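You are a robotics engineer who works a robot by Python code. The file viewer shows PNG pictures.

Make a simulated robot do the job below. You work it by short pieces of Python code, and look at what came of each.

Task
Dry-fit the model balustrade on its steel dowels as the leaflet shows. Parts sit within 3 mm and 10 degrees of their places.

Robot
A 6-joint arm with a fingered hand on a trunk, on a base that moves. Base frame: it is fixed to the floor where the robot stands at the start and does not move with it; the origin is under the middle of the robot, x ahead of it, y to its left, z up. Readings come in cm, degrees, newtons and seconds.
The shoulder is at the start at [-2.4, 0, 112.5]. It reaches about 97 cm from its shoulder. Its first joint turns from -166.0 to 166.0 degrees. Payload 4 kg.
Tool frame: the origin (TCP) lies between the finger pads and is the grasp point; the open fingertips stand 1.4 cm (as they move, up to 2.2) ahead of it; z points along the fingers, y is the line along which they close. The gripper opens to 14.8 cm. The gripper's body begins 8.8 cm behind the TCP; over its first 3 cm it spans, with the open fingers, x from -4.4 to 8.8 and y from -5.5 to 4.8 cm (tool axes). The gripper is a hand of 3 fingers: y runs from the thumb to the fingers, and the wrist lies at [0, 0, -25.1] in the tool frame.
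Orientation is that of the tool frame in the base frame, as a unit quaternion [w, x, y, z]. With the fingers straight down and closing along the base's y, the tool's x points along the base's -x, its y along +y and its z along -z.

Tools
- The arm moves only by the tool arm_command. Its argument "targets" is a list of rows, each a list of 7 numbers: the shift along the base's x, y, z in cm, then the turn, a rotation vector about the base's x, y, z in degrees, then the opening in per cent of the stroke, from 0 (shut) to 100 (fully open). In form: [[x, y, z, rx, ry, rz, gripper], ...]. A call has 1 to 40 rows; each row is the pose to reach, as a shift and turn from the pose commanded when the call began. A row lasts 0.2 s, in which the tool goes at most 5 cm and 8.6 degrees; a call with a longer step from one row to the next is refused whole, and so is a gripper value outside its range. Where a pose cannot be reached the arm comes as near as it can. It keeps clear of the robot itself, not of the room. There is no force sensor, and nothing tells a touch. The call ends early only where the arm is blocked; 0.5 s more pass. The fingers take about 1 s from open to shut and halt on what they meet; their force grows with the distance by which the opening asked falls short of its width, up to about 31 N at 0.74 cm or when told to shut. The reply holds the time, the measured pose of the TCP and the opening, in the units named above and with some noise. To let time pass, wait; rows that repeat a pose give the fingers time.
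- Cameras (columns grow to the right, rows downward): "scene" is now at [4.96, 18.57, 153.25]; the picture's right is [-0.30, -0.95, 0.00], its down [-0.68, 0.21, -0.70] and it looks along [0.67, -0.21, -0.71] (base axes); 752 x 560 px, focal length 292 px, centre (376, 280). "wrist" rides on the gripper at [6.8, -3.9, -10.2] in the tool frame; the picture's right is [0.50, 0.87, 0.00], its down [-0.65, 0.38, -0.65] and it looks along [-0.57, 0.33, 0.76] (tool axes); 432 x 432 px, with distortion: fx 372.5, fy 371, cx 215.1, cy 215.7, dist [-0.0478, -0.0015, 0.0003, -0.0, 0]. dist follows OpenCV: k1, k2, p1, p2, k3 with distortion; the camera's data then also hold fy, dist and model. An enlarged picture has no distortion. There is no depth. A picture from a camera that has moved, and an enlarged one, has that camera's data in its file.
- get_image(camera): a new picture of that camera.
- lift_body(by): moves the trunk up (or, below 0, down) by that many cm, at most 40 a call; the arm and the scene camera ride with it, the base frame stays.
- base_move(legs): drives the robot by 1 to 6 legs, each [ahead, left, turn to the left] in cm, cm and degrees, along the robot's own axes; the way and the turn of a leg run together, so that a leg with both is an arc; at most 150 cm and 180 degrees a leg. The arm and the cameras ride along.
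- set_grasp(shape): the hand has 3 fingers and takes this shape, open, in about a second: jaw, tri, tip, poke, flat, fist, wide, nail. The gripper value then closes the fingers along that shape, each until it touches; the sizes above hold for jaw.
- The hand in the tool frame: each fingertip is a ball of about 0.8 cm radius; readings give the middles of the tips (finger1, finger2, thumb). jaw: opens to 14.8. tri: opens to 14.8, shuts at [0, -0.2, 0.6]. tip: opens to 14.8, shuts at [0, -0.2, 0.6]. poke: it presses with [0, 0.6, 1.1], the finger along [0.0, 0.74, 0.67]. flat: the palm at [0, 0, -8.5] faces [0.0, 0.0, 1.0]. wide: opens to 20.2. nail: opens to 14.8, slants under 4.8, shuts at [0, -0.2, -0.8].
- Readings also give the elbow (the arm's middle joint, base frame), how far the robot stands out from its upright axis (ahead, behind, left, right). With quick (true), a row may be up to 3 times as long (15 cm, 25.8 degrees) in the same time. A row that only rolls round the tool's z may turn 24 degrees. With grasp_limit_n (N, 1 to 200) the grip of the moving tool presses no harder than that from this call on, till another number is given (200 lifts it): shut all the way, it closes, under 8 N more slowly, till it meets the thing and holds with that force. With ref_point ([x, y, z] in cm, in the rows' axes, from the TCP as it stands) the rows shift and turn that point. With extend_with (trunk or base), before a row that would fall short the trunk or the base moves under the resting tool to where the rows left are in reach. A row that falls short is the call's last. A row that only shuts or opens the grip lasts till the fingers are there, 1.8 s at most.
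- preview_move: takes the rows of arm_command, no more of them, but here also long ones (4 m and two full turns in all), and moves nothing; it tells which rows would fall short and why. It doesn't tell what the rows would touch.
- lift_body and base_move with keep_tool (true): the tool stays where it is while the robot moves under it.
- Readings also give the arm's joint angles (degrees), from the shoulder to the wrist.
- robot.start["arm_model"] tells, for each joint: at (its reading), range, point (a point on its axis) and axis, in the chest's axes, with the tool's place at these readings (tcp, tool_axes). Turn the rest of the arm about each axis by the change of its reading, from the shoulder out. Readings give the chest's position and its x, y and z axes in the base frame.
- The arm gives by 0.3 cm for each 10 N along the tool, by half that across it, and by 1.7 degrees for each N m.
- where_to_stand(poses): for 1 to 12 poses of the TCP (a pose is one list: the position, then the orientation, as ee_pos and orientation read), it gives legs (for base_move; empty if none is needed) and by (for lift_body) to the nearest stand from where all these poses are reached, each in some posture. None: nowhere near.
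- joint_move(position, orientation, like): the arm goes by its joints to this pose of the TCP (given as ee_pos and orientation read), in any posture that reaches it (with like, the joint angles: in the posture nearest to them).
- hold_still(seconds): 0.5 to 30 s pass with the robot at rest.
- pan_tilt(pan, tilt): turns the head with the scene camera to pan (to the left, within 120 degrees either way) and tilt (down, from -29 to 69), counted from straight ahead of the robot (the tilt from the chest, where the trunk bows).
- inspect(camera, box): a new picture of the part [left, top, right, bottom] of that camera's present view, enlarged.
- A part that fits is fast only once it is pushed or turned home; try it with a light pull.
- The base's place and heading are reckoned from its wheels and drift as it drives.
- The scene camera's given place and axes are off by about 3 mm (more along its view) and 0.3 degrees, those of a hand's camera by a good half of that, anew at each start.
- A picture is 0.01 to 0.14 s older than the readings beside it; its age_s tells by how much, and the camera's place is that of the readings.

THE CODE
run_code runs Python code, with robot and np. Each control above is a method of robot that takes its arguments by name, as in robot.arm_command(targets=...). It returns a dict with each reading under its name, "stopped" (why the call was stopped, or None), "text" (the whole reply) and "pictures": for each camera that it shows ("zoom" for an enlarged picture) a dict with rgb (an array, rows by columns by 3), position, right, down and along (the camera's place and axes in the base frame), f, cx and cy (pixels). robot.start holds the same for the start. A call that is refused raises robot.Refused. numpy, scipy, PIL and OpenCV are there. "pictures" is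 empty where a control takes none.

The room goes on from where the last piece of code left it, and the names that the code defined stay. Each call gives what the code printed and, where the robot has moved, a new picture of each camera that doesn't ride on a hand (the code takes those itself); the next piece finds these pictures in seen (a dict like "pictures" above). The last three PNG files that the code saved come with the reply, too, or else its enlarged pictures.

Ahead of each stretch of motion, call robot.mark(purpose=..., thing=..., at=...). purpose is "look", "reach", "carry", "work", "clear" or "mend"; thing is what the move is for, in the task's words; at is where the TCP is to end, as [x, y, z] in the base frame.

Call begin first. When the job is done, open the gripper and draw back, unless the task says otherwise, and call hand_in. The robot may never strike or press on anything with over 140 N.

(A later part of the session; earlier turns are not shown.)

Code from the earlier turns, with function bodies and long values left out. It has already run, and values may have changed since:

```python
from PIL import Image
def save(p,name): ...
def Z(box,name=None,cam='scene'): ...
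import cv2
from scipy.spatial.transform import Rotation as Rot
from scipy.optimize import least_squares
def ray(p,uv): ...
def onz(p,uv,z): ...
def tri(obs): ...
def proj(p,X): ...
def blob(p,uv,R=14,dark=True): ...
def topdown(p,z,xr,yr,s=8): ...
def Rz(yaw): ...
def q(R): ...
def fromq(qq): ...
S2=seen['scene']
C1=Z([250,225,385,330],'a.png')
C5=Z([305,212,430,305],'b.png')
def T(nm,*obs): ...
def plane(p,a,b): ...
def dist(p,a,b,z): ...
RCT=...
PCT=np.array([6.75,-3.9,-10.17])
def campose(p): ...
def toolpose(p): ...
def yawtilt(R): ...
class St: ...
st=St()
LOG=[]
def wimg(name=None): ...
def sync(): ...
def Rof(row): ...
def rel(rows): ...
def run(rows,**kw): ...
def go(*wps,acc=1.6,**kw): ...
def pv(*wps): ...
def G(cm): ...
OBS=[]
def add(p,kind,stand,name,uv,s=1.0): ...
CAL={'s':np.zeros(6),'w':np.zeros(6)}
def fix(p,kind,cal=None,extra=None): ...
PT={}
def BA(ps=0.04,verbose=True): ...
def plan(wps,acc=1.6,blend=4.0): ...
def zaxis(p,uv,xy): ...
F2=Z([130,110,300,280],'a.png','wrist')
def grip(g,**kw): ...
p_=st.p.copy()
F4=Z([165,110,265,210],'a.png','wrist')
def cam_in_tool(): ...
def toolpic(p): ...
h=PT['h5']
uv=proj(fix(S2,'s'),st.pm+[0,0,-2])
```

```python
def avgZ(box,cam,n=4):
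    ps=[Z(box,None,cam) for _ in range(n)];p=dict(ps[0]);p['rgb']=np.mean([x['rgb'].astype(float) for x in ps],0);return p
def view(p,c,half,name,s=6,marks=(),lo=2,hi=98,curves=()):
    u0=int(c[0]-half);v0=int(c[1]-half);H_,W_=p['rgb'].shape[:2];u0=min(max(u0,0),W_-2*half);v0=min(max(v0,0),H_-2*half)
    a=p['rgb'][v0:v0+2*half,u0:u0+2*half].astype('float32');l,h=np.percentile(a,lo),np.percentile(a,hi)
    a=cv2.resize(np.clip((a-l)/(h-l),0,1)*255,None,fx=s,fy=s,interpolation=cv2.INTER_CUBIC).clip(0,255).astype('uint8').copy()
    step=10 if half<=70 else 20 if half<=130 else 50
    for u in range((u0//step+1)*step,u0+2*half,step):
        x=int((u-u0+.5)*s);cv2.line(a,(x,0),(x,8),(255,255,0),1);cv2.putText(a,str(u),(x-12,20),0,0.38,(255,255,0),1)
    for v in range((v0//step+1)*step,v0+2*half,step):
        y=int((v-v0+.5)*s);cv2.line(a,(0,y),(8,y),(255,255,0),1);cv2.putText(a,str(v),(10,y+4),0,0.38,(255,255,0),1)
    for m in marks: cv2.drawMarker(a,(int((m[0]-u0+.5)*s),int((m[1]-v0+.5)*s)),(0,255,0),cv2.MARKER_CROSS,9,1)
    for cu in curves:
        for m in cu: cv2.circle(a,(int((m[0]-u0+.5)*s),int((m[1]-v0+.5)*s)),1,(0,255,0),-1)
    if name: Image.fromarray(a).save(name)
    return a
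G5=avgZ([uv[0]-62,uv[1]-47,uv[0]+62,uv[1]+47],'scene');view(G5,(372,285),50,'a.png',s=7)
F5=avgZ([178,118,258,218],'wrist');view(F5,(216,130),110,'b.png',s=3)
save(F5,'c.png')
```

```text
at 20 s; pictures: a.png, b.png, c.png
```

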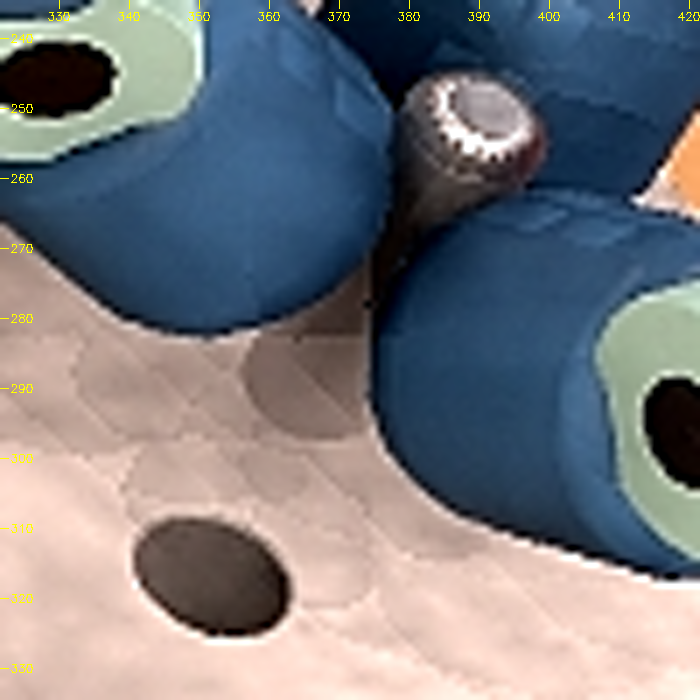

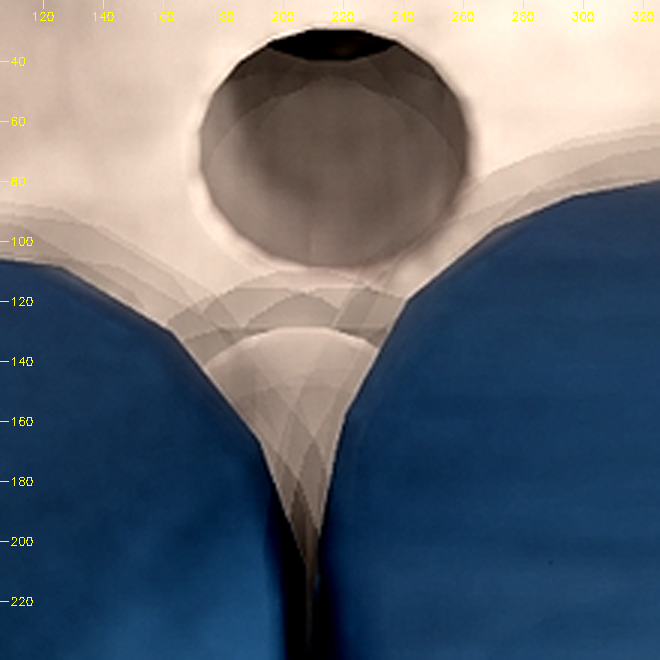

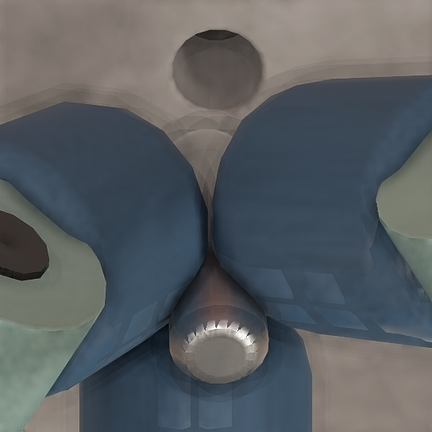

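```python
Wf=st.w
def ell(p,pts):
    e=cv2.fitEllipse(np.array(pts,'float32'));return np.array(e[0])
add(F5,'w',1,'h5',(217,69),1.0)
for n_,uv in [('h4',(278,243)),('h3',(314,309)),('h2',(339,356))]: add(Wf,'w',1,n_,blob(Wf,uv,R=14 if n_=='h4' else 11)[0],0.5)
add(G5,'s',1,'h5',blob(G5,(352,317),R=18)[0],0.5);add(G5,'s',1,'h4',blob(G5,(194,355),R=18)[0],0.5)
add(G5,'s',1,'t1',(391,250),0.7);add(F5,'w',1,'t1',(220,354),1.5)
OBS[:]=[o for o in OBS if o[3]!='k4']
BA()
def cyl_res(p,uvs,T_,B_,R=0.4,c=0.13):
    a=(B_-T_)/np.linalg.norm(B_-T_);e1=np.cross(a,[1,0,0]);e1/=np.linalg.norm(e1);e2=np.cross(a,e1)
    an=np.linspace(0,2*np.pi,90,endpoint=False);ring=(R-c)*(np.outer(np.cos(an),e1)+np.outer(np.sin(an),e2))
    P=np.concatenate([ring+B_-a*c,ring+T_+a*c]);hull=cv2.convexHull(proj(p,P).astype('float32'))
    out=[]
    for uv in uvs:
        dpx=-cv2.pointPolygonTest(hull,(float(uv[0]),float(uv[1])),True)
        near=B_ if np.linalg.norm(proj(p,B_)-uv)<np.linalg.norm(proj(p,T_)-uv) else T_
        out.append(dpx*((near-p['position'])@p['along'])/p['f']-c)
    return np.array(out)
fw=fix(F5,'w');fs=fix(G5,'s')
sw=np.array([(205,128.5),(178,139),(188,132),(220,130.5),(230,135)]);ss=np.array([(356.5,288),(358,293),(362,296),(367,297.3),(372,297),(358,283.5)])
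def f(x):
    T_,B_=x[:3],x[3:6]
    return np.r_[(proj(fw,T_)-(220,354))*0.008,(proj(fs,T_)-(391,250))*0.04,cyl_res(fw,sw,T_,B_),cyl_res(fs,ss,T_,B_)]
s=least_squares(f,np.r_[st.pm,st.pm-[0,0,3]],diff_step=1e-4);T_,B_=s.x[:3],s.x[3:]
print(s.fun);print('T',T_,'B',B_,'L',np.linalg.norm(T_-B_),'hole',PT['h5'],onz(fw,(217,69),PT['h5'][2]))
print('tool',st.Rm.inv().apply(T_-st.pm),st.Rm.inv().apply(B_-st.pm))
```

```text
s 0 [  4.96  18.57 153.25] ['h0', 'h1', 'h2', 'h3', 'h4', 'h5'] 0.1
w 0 [ 33.11 -14.78 131.97] ['h0', 'h1', 'h2'] 0.3
s 1 [ 26.3   14.45 152.62] ['h0', 'h1', 'h2', 'h3', 'h4', 'h5'] 0.3
w 0 [ 33.11 -14.78 131.97] ['h3', 'h4', 'h5'] 0.3
w 1 [ 60.25 -14.02 131.95] ['h0', 'h1', 'd1', 'd2', 'd3', 'd4', 'd5', 'd6', 'd7', 'd8'] 1.1
w 1 [ 60.25 -14.02 131.95] ['h2'] 0.2
s 0 [  4.96  18.57 153.25] ['d0', 'd1', 'd2', 'd3', 'd4', 'd5', 'd6', 'd7', 'd8'] 0.9
w 0 [ 33.11 -14.78 131.97] ['d0', 'd1', 'd2', 'd3', 'd4', 'd5', 'd6', 'd7', 'd8'] 1.6
s 1 [ 26.3   14.45 152.62] ['d0', 'd1', 'd2', 'd3', 'd4', 'd5', 'd6', 'd7', 'd8'] 1.2
w 1 [ 68.79  18.12 112.17] ['d5', 'd4', 'd3'] 0.9
s 1 [ 26.3   14.45 152.62] ['rL', 'rM'] 0.1
w 1 [ 60.25 -14.02 131.95] ['rL', 'rM'] 0.1
w 1 [ 68.78  18.35 105.58] ['d4', 'd3', 'd5'] 1.3
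w 1 [ 68.78  18.35 105.58] ['d2', 'd1', 'd0'] 1.0
w 1 [ 68.72  18.2  102.41] ['d4', 'd3', 'd5'] 3.3
w 1 [ 66.48 -30.53 106.54] ['h5', 't1'] 0.2
w 1 [ 66.48 -30.53 106.54] ['h4', 'h3', 'h2'] 0.4
s 1 [ 26.28  14.48 152.62] ['h5', 'h4', 't1'] 0.1
cost 24.294729710572827 119
scene [ 0.015 -0.224 -0.093  0.042 -0.147  0.106] [0.174 0.184 0.143 0.099 0.115 0.057]
wrist [-0.014 -0.182 -0.042 -0.19   0.058  0.212] [0.101 0.141 0.139 0.084 0.08  0.07 ]
odo [-0.392 -0.195 -0.042]
E [[-0.006 -0.016  0.023]
 [-0.01   0.024  0.014]
 [ 0.014  0.021  0.003]
 [ 0.07   0.079 -0.02 ]
 [-0.012 -0.083 -0.024]
 [-0.051 -0.027 -0.001]]
d0 [68.676 39.287 92.239] [0.114 0.127 0.176]
d1 [69.357 35.831 92.237] [0.11  0.123 0.176]
d2 [70.04  32.392 92.236] [0.109 0.12  0.176]
d3 [70.726 28.999 92.24 ] [0.102 0.112 0.176]
d4 [71.41  25.567 92.235] [0.101 0.109 0.177]
d5 [72.103 22.132 92.237] [0.1   0.107 0.177]
d6 [72.791 18.698 92.239] [0.113 0.114 0.177]
d7 [73.461 15.28  95.472] [0.124 0.117 0.19 ]
d8 [74.172 11.852 95.434] [0.125 0.115 0.191]
h0 [61.344 12.36  91.882] [0.102 0.108 0.169]
h1 [62.808  4.986 91.879] [0.102 0.106 0.169]
h2 [64.16  -1.895 91.88 ] [0.101 0.106 0.169]
h3 [65.52  -8.77  91.882] [0.102 0.108 0.169]
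h4 [ 66.884 -15.647  91.876] [0.102 0.11  0.169]
h5 [ 68.356 -23.015  91.875] [0.101 0.113 0.17 ]
rL [90.058 -1.335 92.298] [0.138 0.111 0.204]
rM [ 93.419 -18.953  92.437] [0.184 0.128 0.243]
t1 [ 68.375 -23.005  96.5  ] [0.101 0.115 0.168]
[-0.006  0.006  0.003  0.007  0.002 -0.006  0.003  0.003  0.003 -0.002  0.011 -0.004 -0.014  0.007  0.003]
T [ 68.371 -23.013  96.487] B [ 68.478 -23.026  93.548] L 2.940529987505224 hole [ 68.356 -23.015  91.875] [ 68.343 -23.037  91.875]
tool [ 0.067  0.104 -0.147] [-0.007  0.029  2.791]
at 20 s; pictures: none, as the robot has not moved
```

```python
hole=onz(fw,(217,69),PT['h5'][2]);d=hole-B_
go(dict(p=st.p+[d[0],d[1],d[2]+0.35],v=1.2))
G6=avgZ([uv[0]-62,uv[1]-47,uv[0]+62,uv[1]+47],'scene');view(G6,(362,300),50,'a.png',s=7)
F6=avgZ([178,118,258,218],'wrist');view(F6,(216,130),110,'b.png',s=3)
```

```text
t 21.2 cmd [ 68.217 -22.817  94.977] cam-cmd [0.083 0.003 0.104] ee-cmd [-0.017 -0.043 -0.007] yaw 44.91 tilt [-0.243  0.288] w 0.3 tips [[0.99, 0.47, 0.6], [-0.85, 0.48, 0.45], [0.01, -0.83, 0.6]]
at 21 s; pictures: scene, a.png, b.png
```

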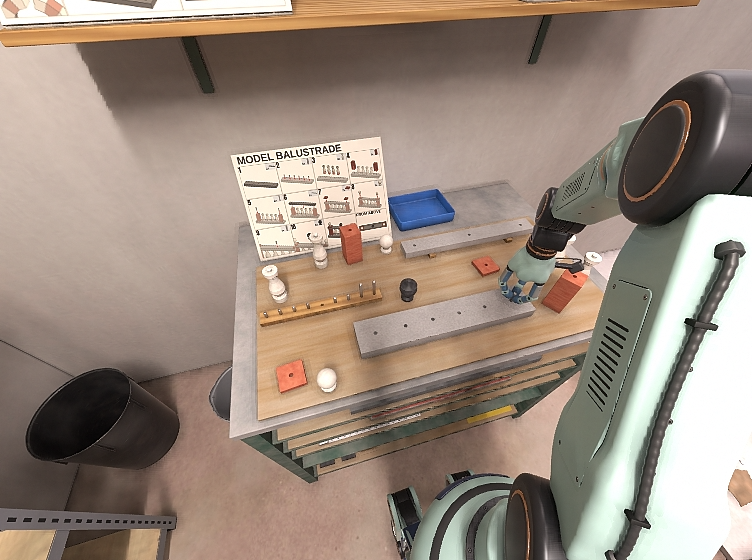

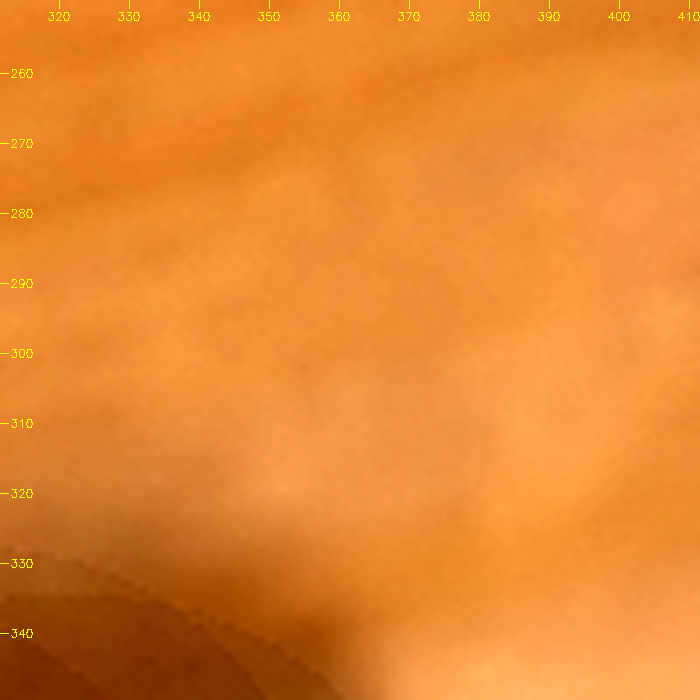

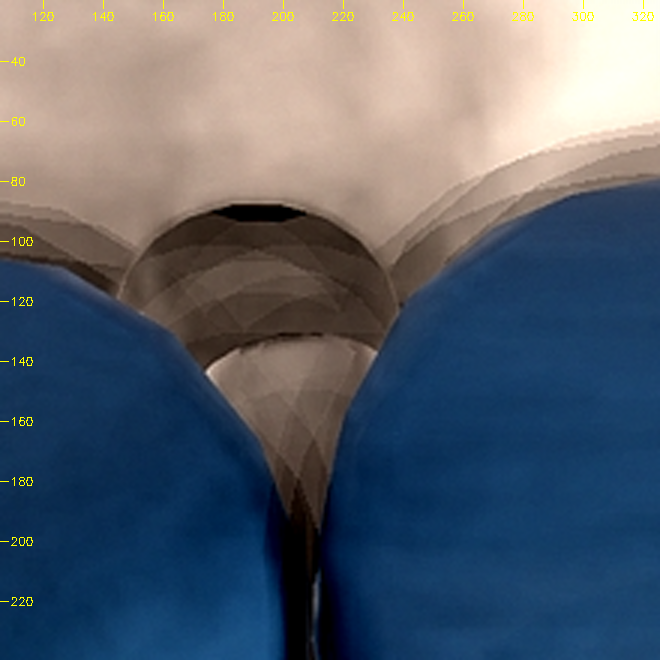

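```python
fw6=fix(F6,'w')
def circ_res(p,uvs,C,R):
    P=np.array([onz(p,u,C[2]) for u in uvs]);return np.linalg.norm(P[:,:2]-C[:2],axis=1)-R
pts=[(145.5,119),(152,106),(160,98),(175,89.5),(190,87),(208,90),(222,98),(232,109),(238,122)]
s=least_squares(lambda x:circ_res(fw6,pts,np.r_[x,hole[2]],0.445),hole[:2]);print(s.x,s.fun,hole)
pts5=[(172,70),(262,68),(217,29),(217,109),(185,40),(248,40),(185,97),(248,97)]
s5=least_squares(lambda x:circ_res(fw,pts5,np.r_[x[:2],hole[2]],x[2]),np.r_[hole[:2],.45]);print(s5.x,s5.fun)
Wf6=st.w
for n_,uv_ in [('h4',(278,243)),('h3',(314,309)),('h2',(339,356))]:
    u6=blob(Wf6,proj(fix(Wf6,'w'),PT[n_]),R=14 if n_=='h4' else 11)[0];u5=blob(Wf,uv_,R=14 if n_=='h4' else 11)[0]
    print(n_,onz(fix(Wf6,'w'),u6,hole[2]),onz(fix(Wf,'w'),u5,hole[2]))
uvs=np.array([514.852,294.129])
G6=avgZ([uvs[0]-62,uvs[1]-47,uvs[0]+62,uvs[1]+47],'scene');view(G6,(372,285),50,'a.png',s=7)
for l in LOG: print(l[0],l[2],l[3],l[4],l[6],l[7])
```

```text
[ 68.399 -22.926] [ 0.002 -0.001 -0.003  0.002  0.003  0.001 -0.004 -0.003  0.005] [ 68.343 -23.037  91.875]
[ 68.347 -23.033   0.453] [ 0.001  0.006 -0.005  0.     0.005 -0.002 -0.002 -0.003]
h4 [ 66.916 -15.511  91.875] [ 66.873 -15.679  91.875]
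h3 [65.56  -8.54  91.875] [65.488 -8.765 91.875]
h2 [64.187 -1.626 91.875] [64.113 -1.905 91.875]
[ 71.3  25.4 102. ] [ 71.274  25.511 102.001] [ 71.21  25.32 102.13] [-0.002, -0.352, 0.936, 0.002] [-23.5, 29.8, 0.0, 81.4, -3.2, 61.9, -96.3] [19.56, -6.13, 112.91]
[71.476 25.765 95.3  ] [71.363 25.717 95.418] [71.39 25.58 95.35] [0.003, -0.351, 0.936, 0.0] [-23.3, 34.8, 0.0, 84.7, -3.8, 53.2, -95.7] [19.56, -6.12, 112.91]
[71.324 25.708 92.27 ] [71.289 25.58  92.254] [71.47 25.66 92.26] [0.003, -0.351, 0.936, 0.0] [-23.1, 37.4, 0.0, 85.6, -4.0, 49.8, -95.6] [19.56, -6.12, 112.91]
[71.324 25.708 92.27 ] [71.282 25.561 92.256] [71.46 25.63 92.26] [0.003, -0.351, 0.936, 0.0] [-23.1, 37.4, 0.0, 85.7, -4.0, 49.7, -95.6] [19.58, -6.12, 112.91]
[71.324 25.708 95.77 ] [71.377 25.766 95.578] [71.35 25.62 95.72] [0.0, -0.351, 0.936, 0.002] [-23.2, 34.7, 0.0, 84.3, -3.4, 54.1, -96.0] [19.57, -6.12, 112.91]
[ 68.352 -22.806  96.3  ] [ 68.492 -23.04   96.339] [ 68.44 -22.88  96.37] [0.001, -0.383, 0.924, -0.002] [31.6, 23.1, 0.0, 105.4, 5.5, 44.9, -160.3] [19.54, -6.11, 112.91]
[ 68.217 -22.817  94.977] [ 68.3   -22.814  95.081] [ 68.2  -22.86  94.97] [0.001, -0.383, 0.924, -0.002] [31.5, 24.1, 0.0, 106.5, 5.6, 42.8, -160.3] [19.57, -6.12, 112.91]
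at 21 s; pictures: a.png
```

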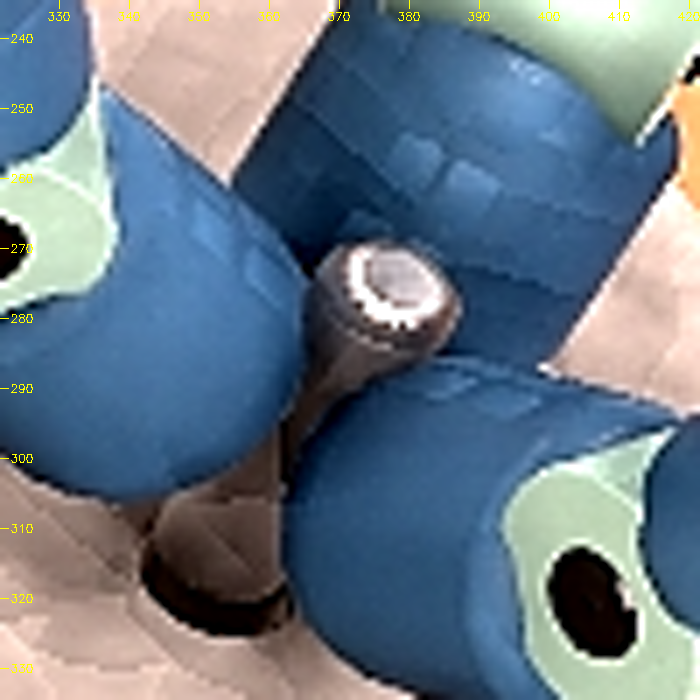

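```python
go(dict(p=st.p+[0.11,-0.12,-0.2],v=1.0))
F7=avgZ([178,118,258,218],'wrist');a=view(F7,(216,130),110,None,s=3)
G7=avgZ([uvs[0]-62,uvs[1]-47,uvs[0]+62,uvs[1]+47],'scene');b=view(G7,(372,290),55,None,s=6)
Image.fromarray(np.hstack([a,b])).save('a.png')
```

```text
t 21.9 cmd [ 68.327 -22.937  94.777] cam-cmd [ 0.034 -0.04   0.026] ee-cmd [ 0.023  0.017 -0.047] yaw 45.08 tilt [-0.204  0.336] w 0.3 tips [[0.99, 0.47, 0.6], [-0.85, 0.48, 0.45], [0.01, -0.83, 0.6]]
at 22 s; pictures: scene, a.png
```

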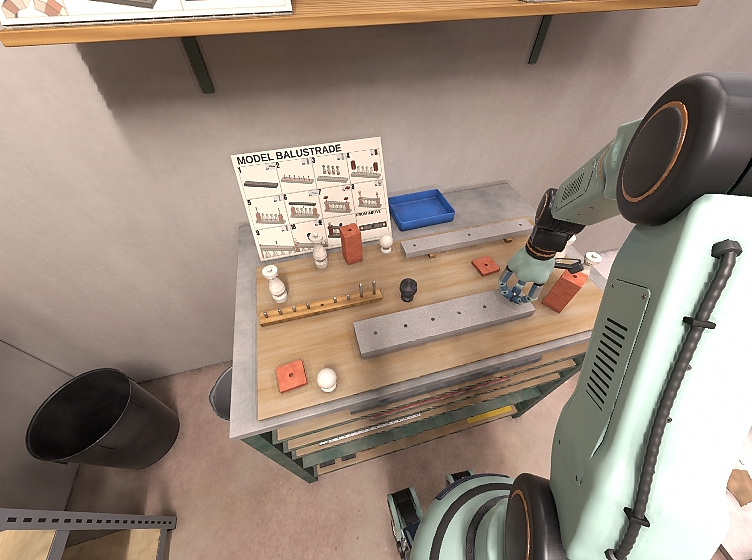

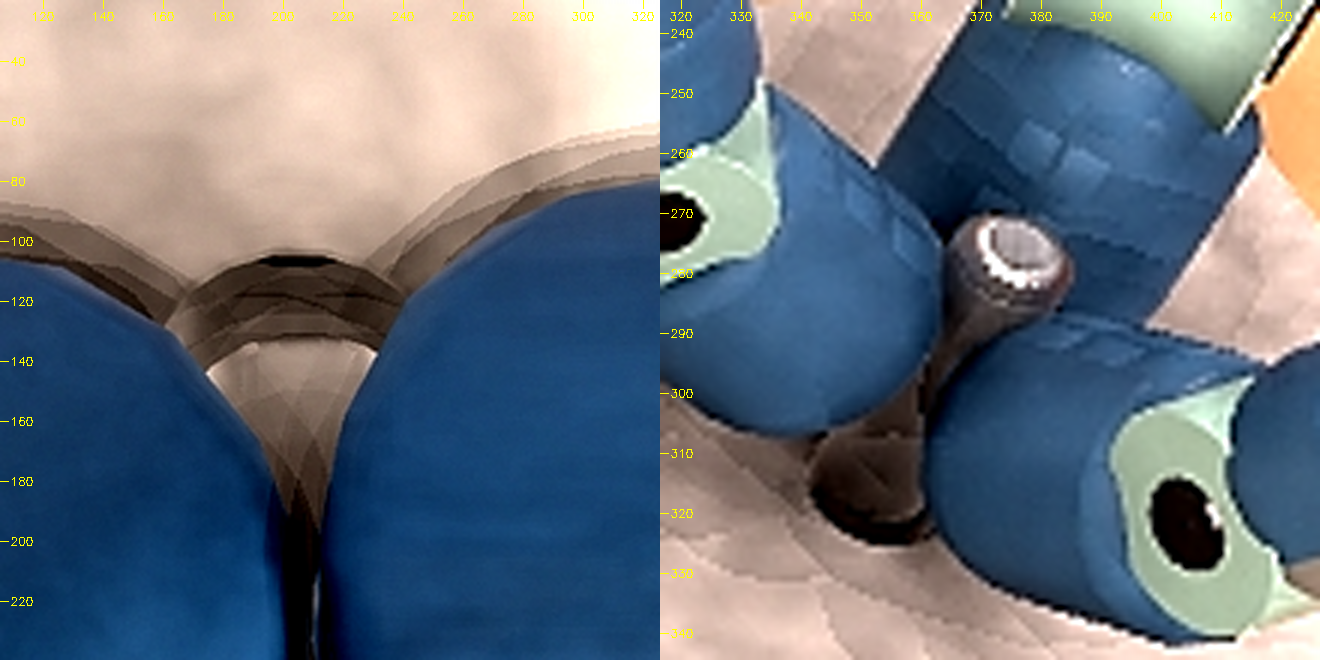

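```python
go(dict(p=st.p+[0,0,-1.15],v=0.5))
F8=avgZ([178,118,258,218],'wrist');save(F8,'b.png')
G8=avgZ([uvs[0]-62,uvs[1]-47,uvs[0]+62,uvs[1]+47],'scene');b=view(G8,(362,300),55,'a.png',s=6)
```

```text
t 22.9 cmd [ 68.327 -22.937  93.627] cam-cmd [ 0.104 -0.054 -0.027] ee-cmd [0.033 0.007 0.133] yaw 44.97 tilt [-0.122  0.342] w 0.3 tips [[0.99, 0.47, 0.6], [-0.85, 0.48, 0.45], [0.01, -0.83, 0.6]]
at 23 s; pictures: scene, b.png, a.png
```

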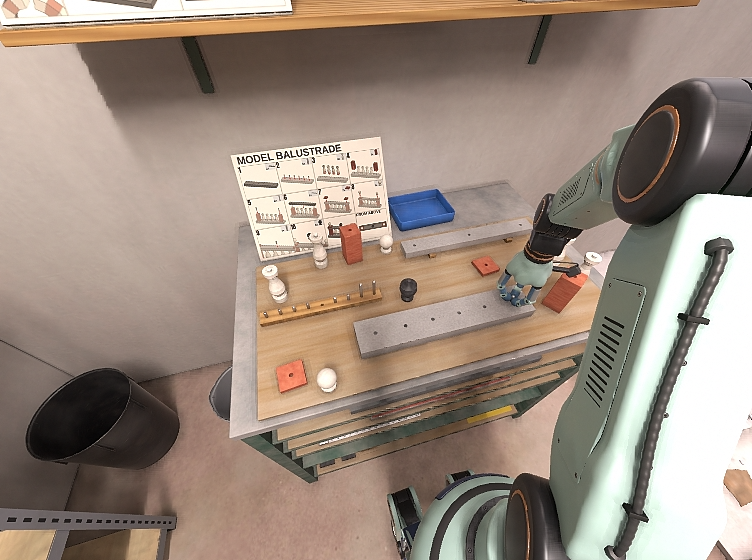

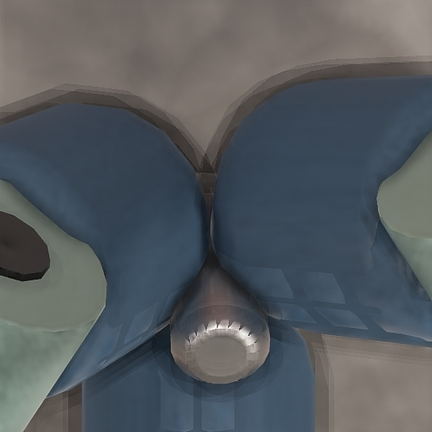

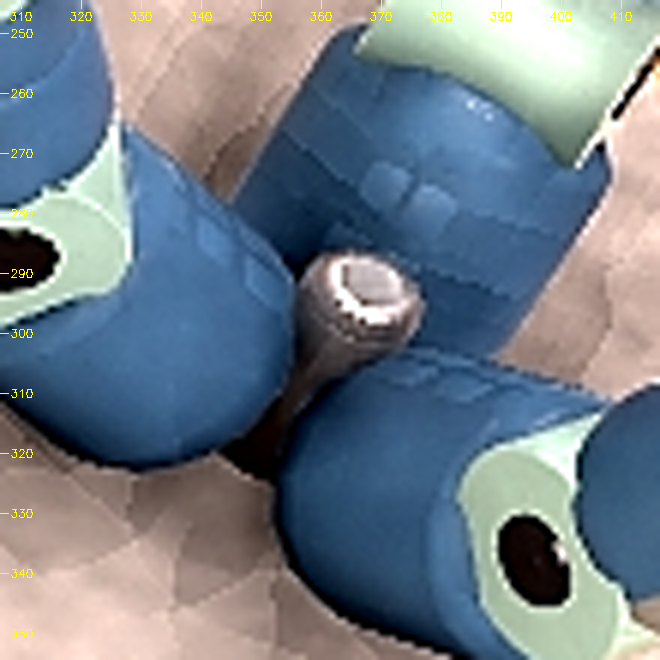

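```python
robot.mark(purpose='clear',thing='short steel dowel',at=[68.3,-22.9,97])
grip(G(3.4))
F9=avgZ([178,118,258,218],'wrist');save(F9,'b.png')
G9=avgZ([uvs[0]-62,uvs[1]-47,uvs[0]+62,uvs[1]+47],'scene');b=view(G9,(362,300),55,'a.png',s=6)
```

```text
t 24.8 cmd [ 68.327 -22.937  93.627] cam-cmd [0.067 0.012 0.173] ee-cmd [-0.007  0.037  0.163] yaw 44.97 tilt [-0.085  0.25 ] w 3.77 tips [[2.45, 1.5, 0.57], [-2.46, 1.39, 0.59], [-0.02, -2.53, 0.58]]
at 25 s; pictures: scene, b.png, a.png
```

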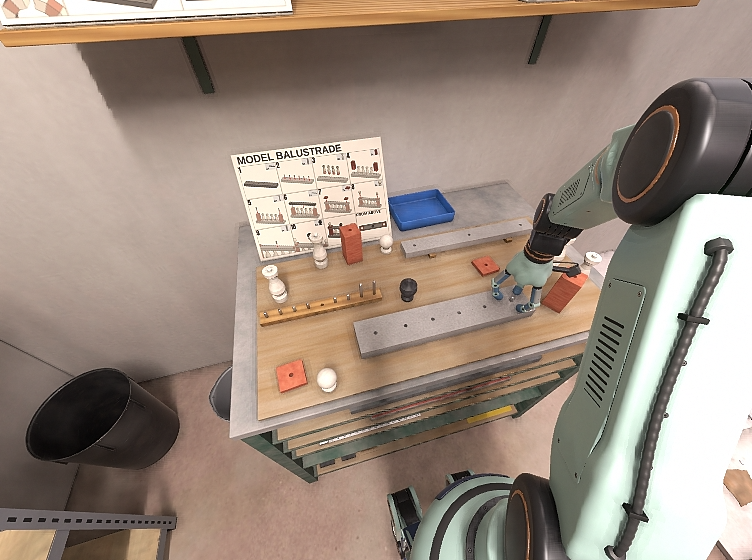

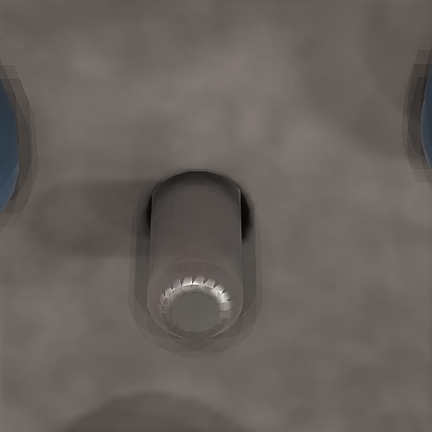

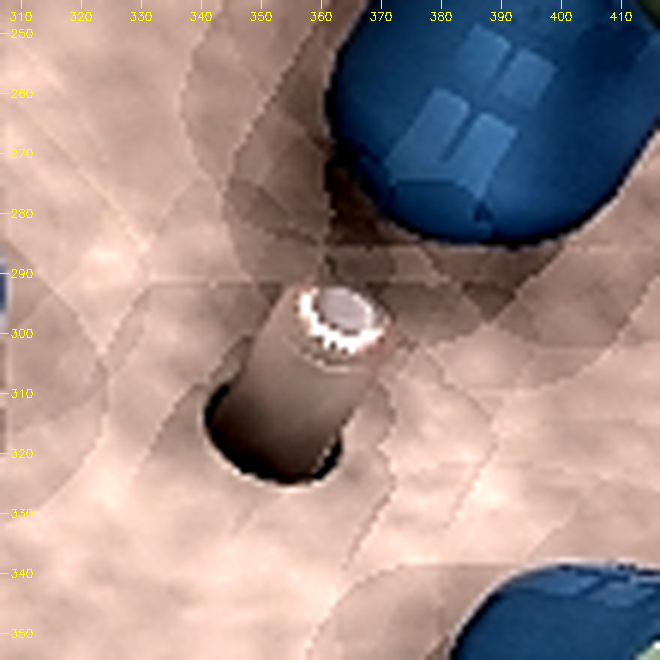

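```python
print(tri([(fix(F9,'w'),(195,311)),(fix(G9,'s'),(364,296))]))
from scipy.ndimage import map_coordinates,gaussian_filter,binary_dilation
def bluemask(p):
    a=p['rgb'].astype(float);return binary_dilation((a[...,2]>a[...,0]*1.12)|((a[...,1]>a[...,0]*1.05)),iterations=2)
def hull_outline(p,P,grow=0,n=80):
    h=cv2.convexHull(proj(p,P).astype('float32'))[:,0,:].astype(float);h=np.vstack([h,h[:1]])
    s=np.r_[0,np.cumsum(np.linalg.norm(np.diff(h,axis=0),axis=1))];t=np.linspace(0,s[-1],n,endpoint=False)
    o=np.stack([np.interp(t,s,h[:,0]),np.interp(t,s,h[:,1])],1);tg=np.roll(o,-1,0)-np.roll(o,1,0)
    nn=np.stack([tg[:,1],-tg[:,0]],1);nn/=np.linalg.norm(nn,axis=1)[:,None]
    if np.mean(np.sum(nn*(o-o.mean(0)),1))<0: nn=-nn
    return o+grow*nn,nn
def ring(C,R,n=72,ax=(0,0,1)):
    a=np.array(ax,float);a/=np.linalg.norm(a);e1=np.cross(a,[0,1,0]);e1/=np.linalg.norm(e1);e2=np.cross(a,e1)
    an=np.linspace(0,2*np.pi,n,endpoint=False);return np.asarray(C)+R*(np.outer(np.cos(an),e1)+np.outer(np.sin(an),e2))
def pxcm(p,X): return p['f']/((np.asarray(X)-p['position'])@p['along'])
def downdir(p,X):
    d=proj(p,np.asarray(X)-[0,0,0.1])-proj(p,X);return d/np.linalg.norm(d)
def edgefit(p,o,nn,sign,rng,mask=None,h=1.2,cap=0.5,minfrac=0.3):
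    g=gaussian_filter(np.log(p['rgb'].astype(float).mean(2)+12),0.6)
    def sc(S):
        P=o[None]+S[:,None]
        a=map_coordinates(g,[(P+h*nn)[...,1],(P+h*nn)[...,0]],order=1,mode='nearest');b=map_coordinates(g,[(P-h*nn)[...,1],(P-h*nn)[...,0]],order=1,mode='nearest')
        v=(a-b)*sign if sign else np.abs(a-b)
        v=np.clip(v,-cap,cap)
        w=np.ones_like(v) if mask is None else 1-map_coordinates(mask.astype(float),[P[...,1],P[...,0]],order=0,mode='constant',cval=1)
        return (v*w).sum(1)/np.maximum(w.sum(1),minfrac*len(o))
    r_=np.arange(-rng,rng+.1,1.0);S=np.stack(np.meshgrid(r_,r_),-1).reshape(-1,2);s0=S[np.argmax(sc(S))]
    r_=np.arange(-1.5,1.51,.25);S=s0+np.stack(np.meshgrid(r_,r_),-1).reshape(-1,2);v=sc(S);return S[np.argmax(v)],v.max()
def fit_hole_end(p,Hc,B,RH=0.452):
    m=bluemask(p);k=pxcm(p,Hc);dd=downdir(p,Hc)
    o,nn=hull_outline(p,ring(Hc,RH));sel=nn@dd>-0.1;o,nn=o[sel],nn[sel]
    sh,v1=edgefit(p,o,nn,1,int(0.45*k),m)
    o2,n2=hull_outline(p,np.vstack([ring(B+[0,0,0.13],0.27),ring(B+[0,0,0.5],0.27)]),0.13*k,120);sel=n2@dd>0.05;o2,n2=o2[sel],n2[sel]
    # the end must lie on the far side of the rim
    m2=m.copy();Yy,Xx=np.mgrid[:m.shape[0],:m.shape[1]];hm=np.zeros(m.shape,'uint8');cv2.fillConvexPoly(hm,np.round(hull_outline(p,ring(Hc,RH),-2)[0]+sh).astype('int32'),1)
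    se,v2=edgefit(p,o2,n2,-1,int(0.35*k),m2|(hm==0),minfrac=0.4)
    return proj(p,Hc)+sh,proj(p,B)+se,(o+sh,o2+se),(v1,v2)
def jac(p,X):
    return np.stack([(proj(p,X+0.05*e)-proj(p,X-0.05*e))/0.1 for e in np.eye(3)],1)
def solve_delta(items,zprior=None,zs=0.1):
    A=[];b=[]
    for p,X,duv,s in items: J=jac(p,X);k=pxcm(p,X);A.append(J/k/s);b.append(np.asarray(duv)/k/s)
    if zprior is not None: A.append(np.array([[0,0,1/zs]]));b.append(np.array([zprior/zs]))
    A=np.vstack(A);b=np.concatenate(b);x=np.linalg.lstsq(A,b,rcond=None)[0];return x,A@x-b
def measure_insert(Fw,Gs,Hc,B,name='a.png',RH=0.452):
    items=[];ims=[]
    for p,kind in ((Fw,'w'),(Gs,'s')):
        if p is None: continue
        f_=fix(p,kind);uh,ub,cur,v=fit_hole_end(f_,Hc,B,RH);print(kind,'hole',uh,'end',ub,np.round(v,2))
        items.append((f_,(Hc+B)/2,uh-ub,0.02 if kind=='w' else 0.03))
        ims.append(view(p,uh-downdir(f_,Hc)*(20 if kind=='w' else 6),100 if kind=='w' else 30,None,s=3 if kind=='w' else 10,curves=[c[::3] for c in cur],lo=0.5))
    Image.fromarray(np.hstack(ims)).save(name)
    d,res=solve_delta(items,Hc[2]-B[2],0.15);print('hole-end',d,'res',res);return d
B6=LOG[6][2]+LOG[6][5].apply([-0.007,0.029,2.79]);measure_insert(F6,G6,PT['h5'],B6,'a.png')
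B7=LOG[7][2]+LOG[7][5].apply([-0.007,0.029,2.79]);measure_insert(F7,G7,PT['h5'],B7,'b.png')
```

```text
(array([ 68.408, -22.989,  93.378]), [0.05619724318934833, 0.05619724318936509])
w hole [191.567 129.859] end [202.667 164.15 ] [0.26 0.18]
s hole [352.489 317.136] end [352.786 313.817] [0.45 0.25]
hole-end [ 0.073 -0.159 -0.385] res [-0.313  0.262  0.244  0.562  0.205]
w hole [204.787 147.174] end [204.346 163.91 ] [0.26 0.19]
s hole [352.259 317.889] end [352.8   314.813] [0.46 0.19]
hole-end [-0.016 -0.049 -0.21 ] res [-0.038  0.107  0.125  0.055 -0.477]
at 25 s; pictures: a.png, b.png
```

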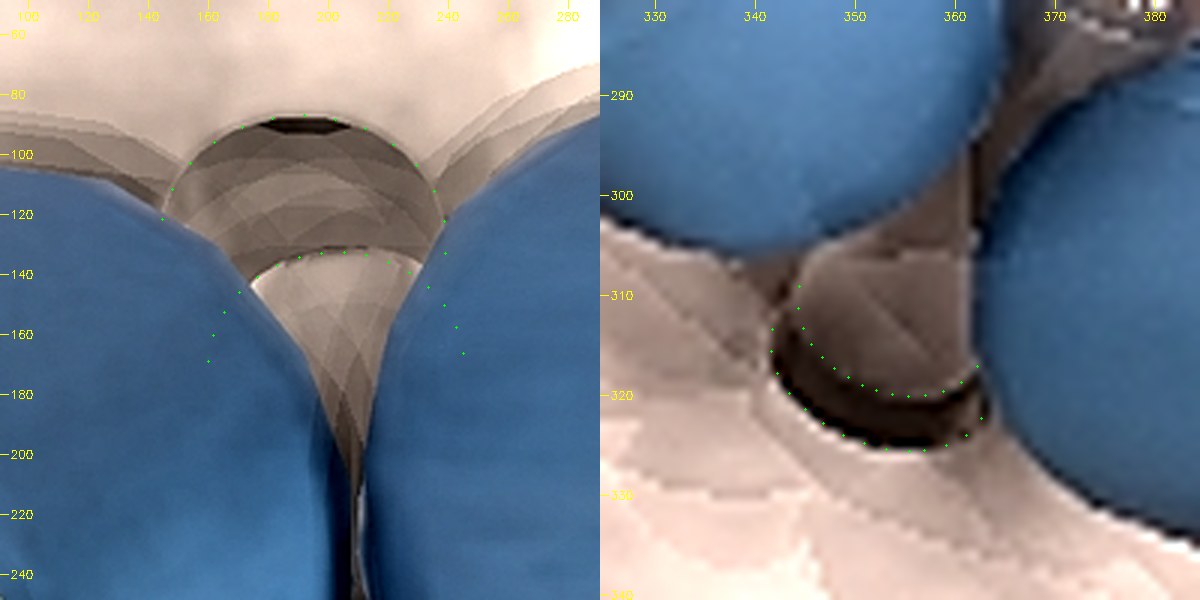

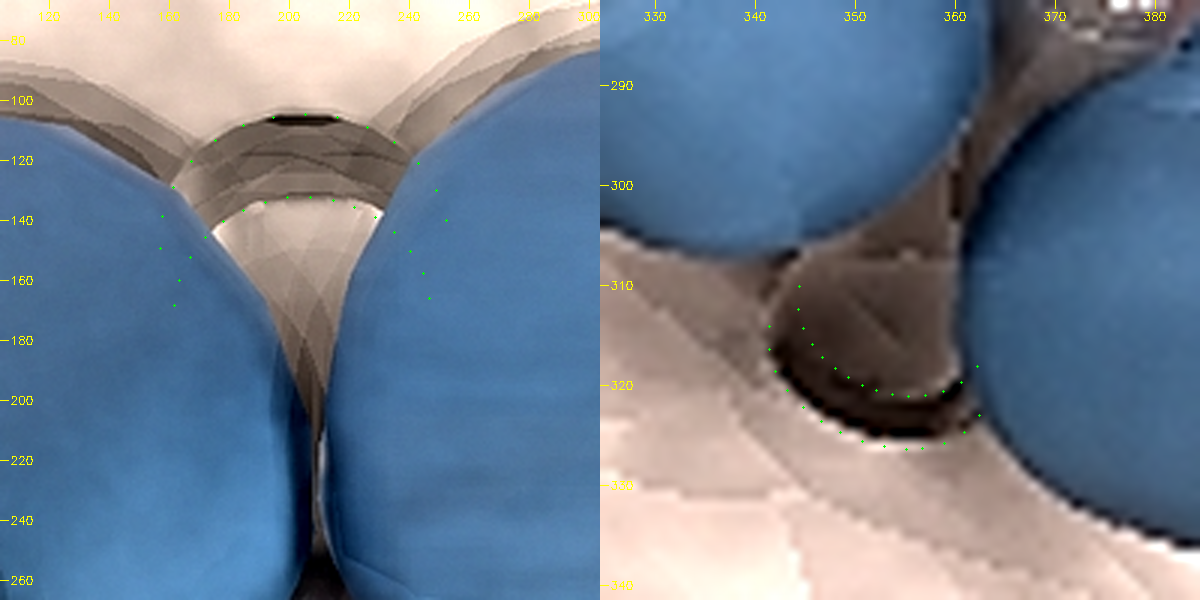

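```python
WB=[178,118,258,218]
def lookdowel(top,name='a.png'):
    F=avgZ([166,130,266,230],'wrist',2);tp=toolpic(F)
    zt=st.pm[2]-top
    view(F,(216,240),170,name,s=2,curves=[proj(tp,ring([0,0,zt],0.27,24)),proj(tp,ring([0,0,zt+1.75],0.45,24))],lo=0.2,hi=99.8);st.F=F;st.zt=zt
def dowel_off(uv):
    X=onz(toolpic(st.F),uv,st.zt);return st.R.apply([X[0],X[1],0])
d=PT['d5'];p_=st.p.copy()
robot.mark(purpose='reach',thing='short steel dowel',at=[d[0],d[1],92.2])
go(dict(p=p_+[0,0,6.5],b=4,v=3),dict(p=(67.5,12,100.5),yaw=56,b=6),dict(p=(d[0]-0.03,d[1],98.5),yaw=60,b=2.5),dict(p=(d[0]-0.03,d[1],92.2),v=1.6))
lookdowel(92.24);save(st.w,'w.png')
```

```text
t 28.6 cmd [72.073 22.132 92.2  ] cam-cmd [ 0.195 -0.169 -0.159] ee-cmd [ 0.117 -0.152 -0.04 ] yaw 59.80 tilt [ 0.089 -0.154] w 3.39 tips [[2.06, 1.22, 0.58], [-2.14, 1.32, 0.49], [-0.02, -2.53, 0.58]]
at 29 s; pictures: scene, a.png, w.png
```

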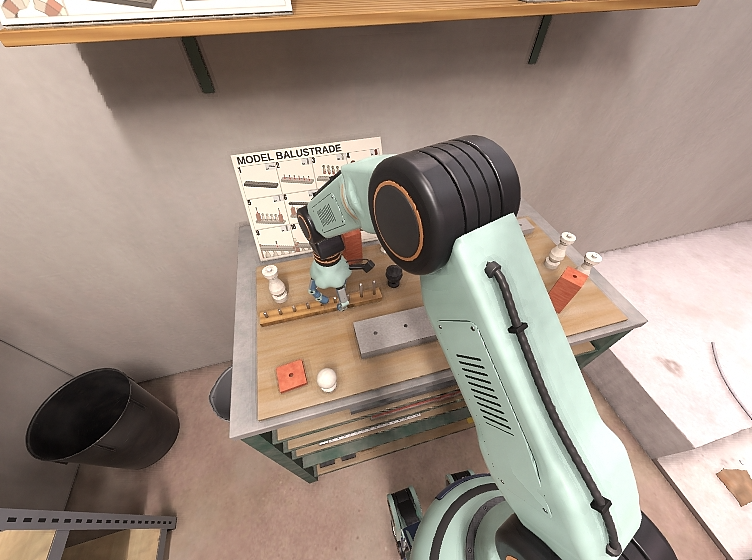

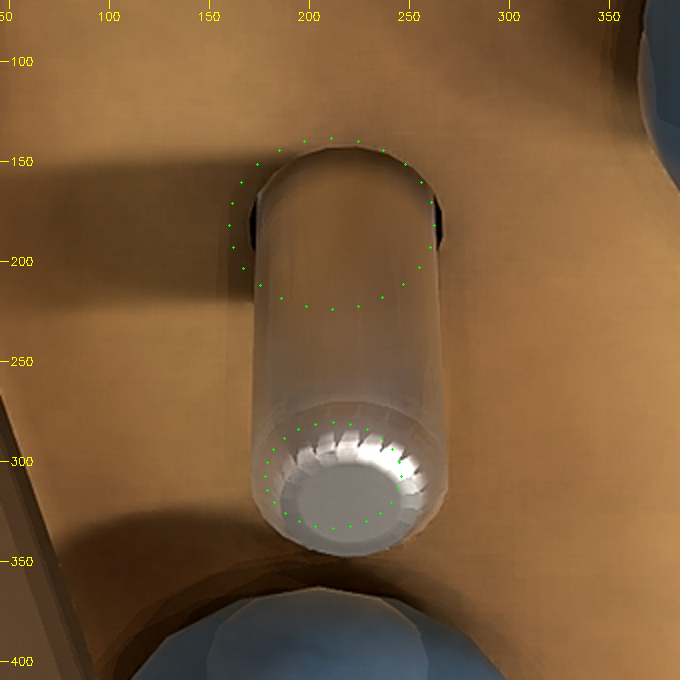

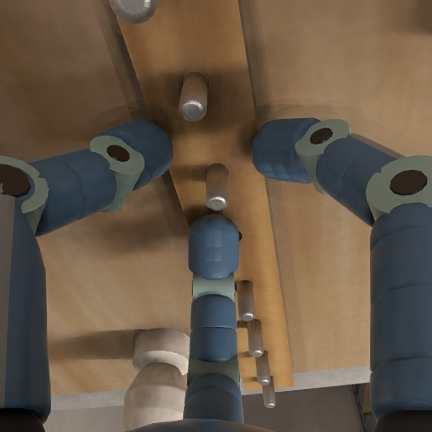

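```python
U=Z([330,230,455,325],'a.png');Z([345,290,470,385],'b.png')
print(st.r['text'])
```

```text
t: 28.6
ee_pos: [72.19, 21.98, 92.16]
orientation: [-0.001, -0.499, 0.867, 0.003]
width: 3.39
shape: jaw
fingertips: [[2.06, 1.22, 0.58], [-2.14, 1.32, 0.49], [-0.02, -2.53, 0.58]]
joint angles: [-19.4, 36.0, 0.0, 88.3, -3.0, 48.6, -118.6]
elbow: [48.01, 7.46, 137.02]
joints allow a turn about the tool's z of: [290.0, -50.0]
trunk travel left (down, up): [-27.5, 4.2]
robot x, y, heading: [25.18, -5.1, 9.8]
stands out: [56.9, 27.8, 35.0, 26.0]
chest position: [19.56, -6.12, 112.91]
chest axes: [[0.9761, 0.1724, -0.1322], [-0.1739, 0.9848, 0.0], [0.1302, 0.023, 0.9912]]
head pan, tilt: [-14.0, 49.9]
at 29 s; pictures: a.png, b.png
```

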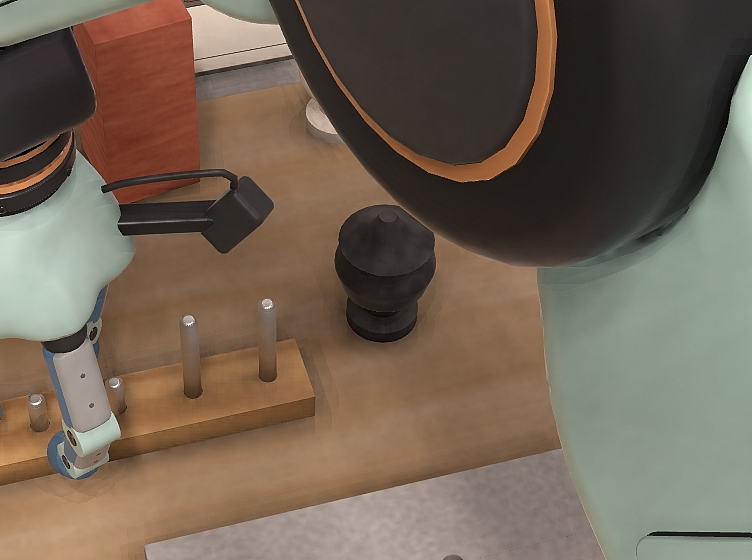

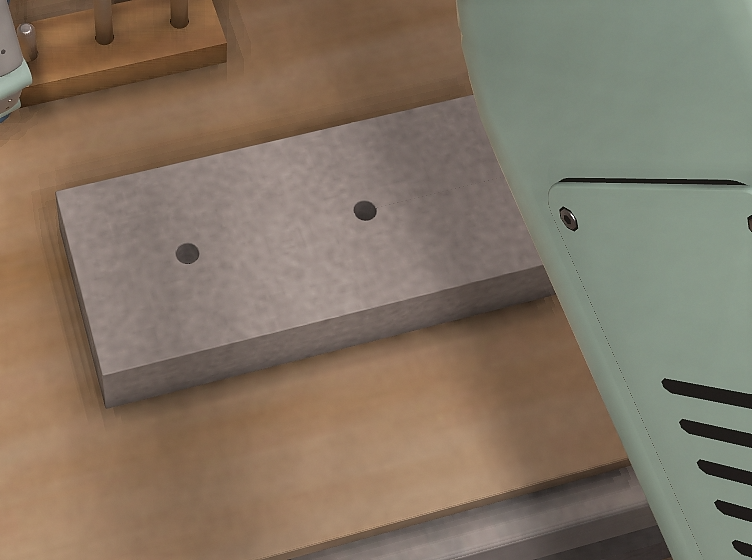

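```python
fU=fix(U,'s');print('urn now',onz(fU,(386,215),95.8),'before',onz(fix(C5,'s'),(628,411),95.8))
print('rack end',onz(fU,(314,398),90.45),onz(fix(C1,'s'),(720,385),90.45))
sv=(st.p.copy(),st.R,st.yaw,st.g)
st.p=p_.copy();st.yaw=45;st.R=Rz(45)
rows=plan([dict(p=p_+[0,0,6.5],b=4,v=3),dict(p=(67.5,12,100.5),yaw=56,b=6),dict(p=(d[0]-0.03,d[1],98.5),yaw=60,b=2.5),dict(p=(d[0]-0.03,d[1],92.2),v=1.6)])
st.p,st.R,st.yaw,st.g=sv
print(rows[:,:5])
```

```text
urn now [78.667  6.167 95.8  ] before [73.618  2.821 95.8  ]
rack end [72.649  9.846 90.45 ] [72.743  9.824 90.45 ]
[[ 68.327 -22.937  94.459  45.     22.973]
 [ 68.327 -22.937  96.84   45.     22.973]
 [ 68.292 -21.429  99.656  45.475  22.973]
 [ 68.192 -17.227 100.188  46.798  22.973]
 [ 68.087 -12.779 100.235  48.198  22.973]
 [ 67.981  -8.331 100.283  49.599  22.973]
 [ 67.876  -3.883 100.33   50.999  22.973]
 [ 67.771   0.565 100.378  52.4    22.973]
 [ 67.665   5.013 100.425  53.8    22.973]
 [ 67.77    9.456 100.381  55.234  22.973]
 [ 68.595  13.806 100.021  56.76   22.973]
 [ 70.166  17.906  99.334  58.332  22.973]
 [ 71.69   21.281  98.297  59.664  22.973]
 [ 72.071  22.127  96.203  59.998  22.973]
 [ 72.073  22.132  94.612  60.     22.973]
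 [ 72.073  22.132  93.031  60.     22.973]
 [ 72.073  22.132  92.2    60.     22.973]]
at 29 s; pictures: none, as the robot has not moved
```

```python
S3=Z([0,0,752,560]);
def scenezoom(X,n=3):
    u=proj(fix(seen['scene'],'s'),X);return avgZ([u[0]-62,u[1]-47,u[0]+62,u[1]+47],'scene',n)
def carry_dowel(h,yaw,via=(),Lz=2.75,gap=0.5):
    p_=st.p.copy();tgt=np.array([h[0]-0.04,h[1]+0.03,h[2]+Lz+gap])
    robot.mark(purpose='carry',thing='short steel dowel',at=[tgt[0],tgt[1],tgt[2]-1.5])
    wps=[dict(p=p_+[0,0,2.2],v=1.3,b=0.3),dict(p=p_+[0,0,7],v=3,b=3)]+list(via)+[dict(p=tgt+[0,0,4],yaw=yaw,b=3),dict(p=tgt,v=1.2)]
    go(*wps)
    return chk(h,Lz)
def chk(h,Lz=2.75,RH=0.452,scene=True):
    st.Fw=avgZ(WB,'wrist',3);st.Gs=scenezoom(h) if scene else None
    pe=(st.pm+np.array(st.r['ee_pos']))/2
    st.d=measure_insert(st.Fw,st.Gs,h,st.pm+st.Rm.apply([0,0.03,Lz]),RH=RH);save(st.Fw,'b.png');return st.d
grip(0,grasp_limit_n=7.5)
F=Z(WB,'c.png','wrist')
carry_dowel(PT['h4'],48,via=[dict(p=(66.5,12,100.5),yaw=57,b=5)])
```

```text
t 29.5 cmd [72.073 22.132 92.2  ] cam-cmd [ 0.13  -0.085 -0.001] ee-cmd [ 0.027 -0.092  0.01 ] yaw 59.79 tilt [ 0.074 -0.288] w 2.78 tips [[1.99, 1.06, 0.59], [-1.6, 0.96, 0.56], [0.03, -2.42, 0.54]]
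t 33.7 cmd [ 66.844 -15.617  95.126] cam-cmd [ 0.062 -0.066  0.005] ee-cmd [ 0.046 -0.203 -0.076] yaw 48.32 tilt [-0.053  0.153] w 0.0 tips [[0.69, 0.31, 0.59], [-0.43, 0.31, 0.69], [-0.01, -0.77, 0.61]]
w hole [205.939 144.286] end [198.645 136.344] [0.29 0.11]
s hole [375.59  280.982] end [369.965 272.292] [0.48 0.02]
hole-end [-0.172 -0.013  0.032] res [ 4.822 -4.981 -5.446 -8.212  3.582]
at 34 s; pictures: scene, c.png, a.png, b.png
```

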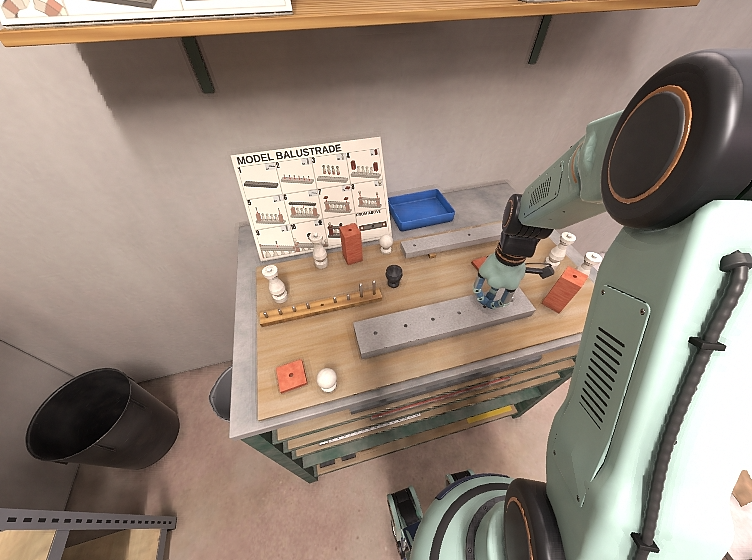

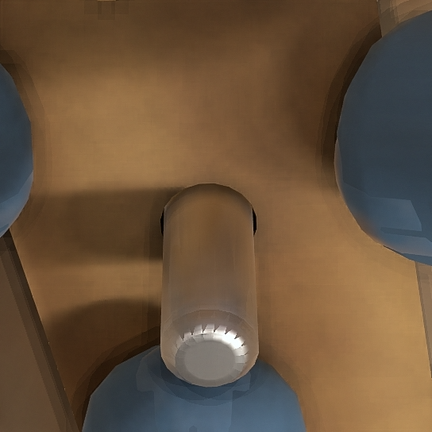

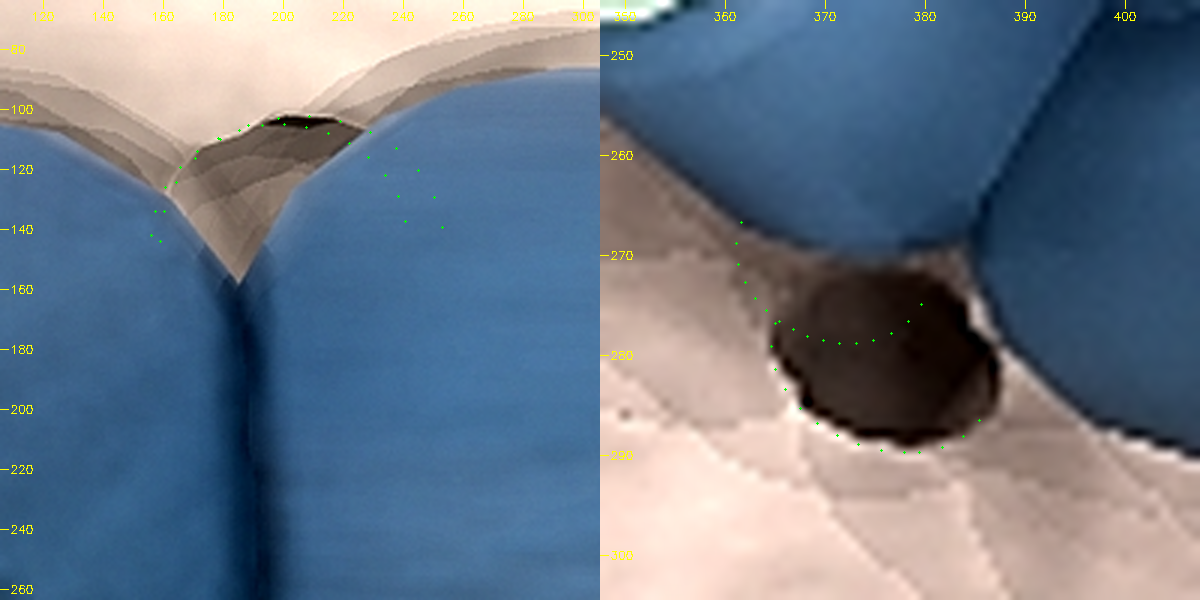

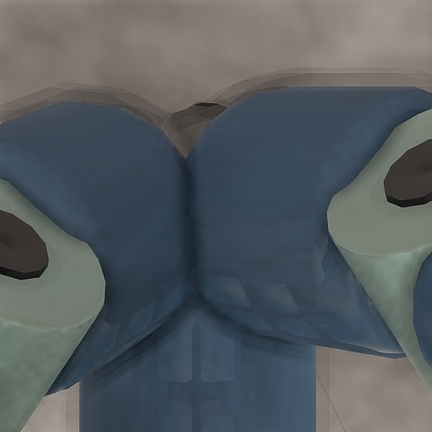

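```python
C1b=Z([250,225,385,330],'a.png')
f_=fix(C1b,'s');print([proj(f_,PT['d%d'%i]) for i in range(9)])
```

```text
[array([ 95.799, 468.447]), array([173.141, 451.926]), array([248.879, 435.67 ]), array([322.436, 419.598]), array([395.703, 403.874]), array([467.878, 388.163]), array([538.901, 372.787]), array([605.67 , 316.294]), array([676.741, 301.37 ])]
at 34 s; pictures: a.png
```

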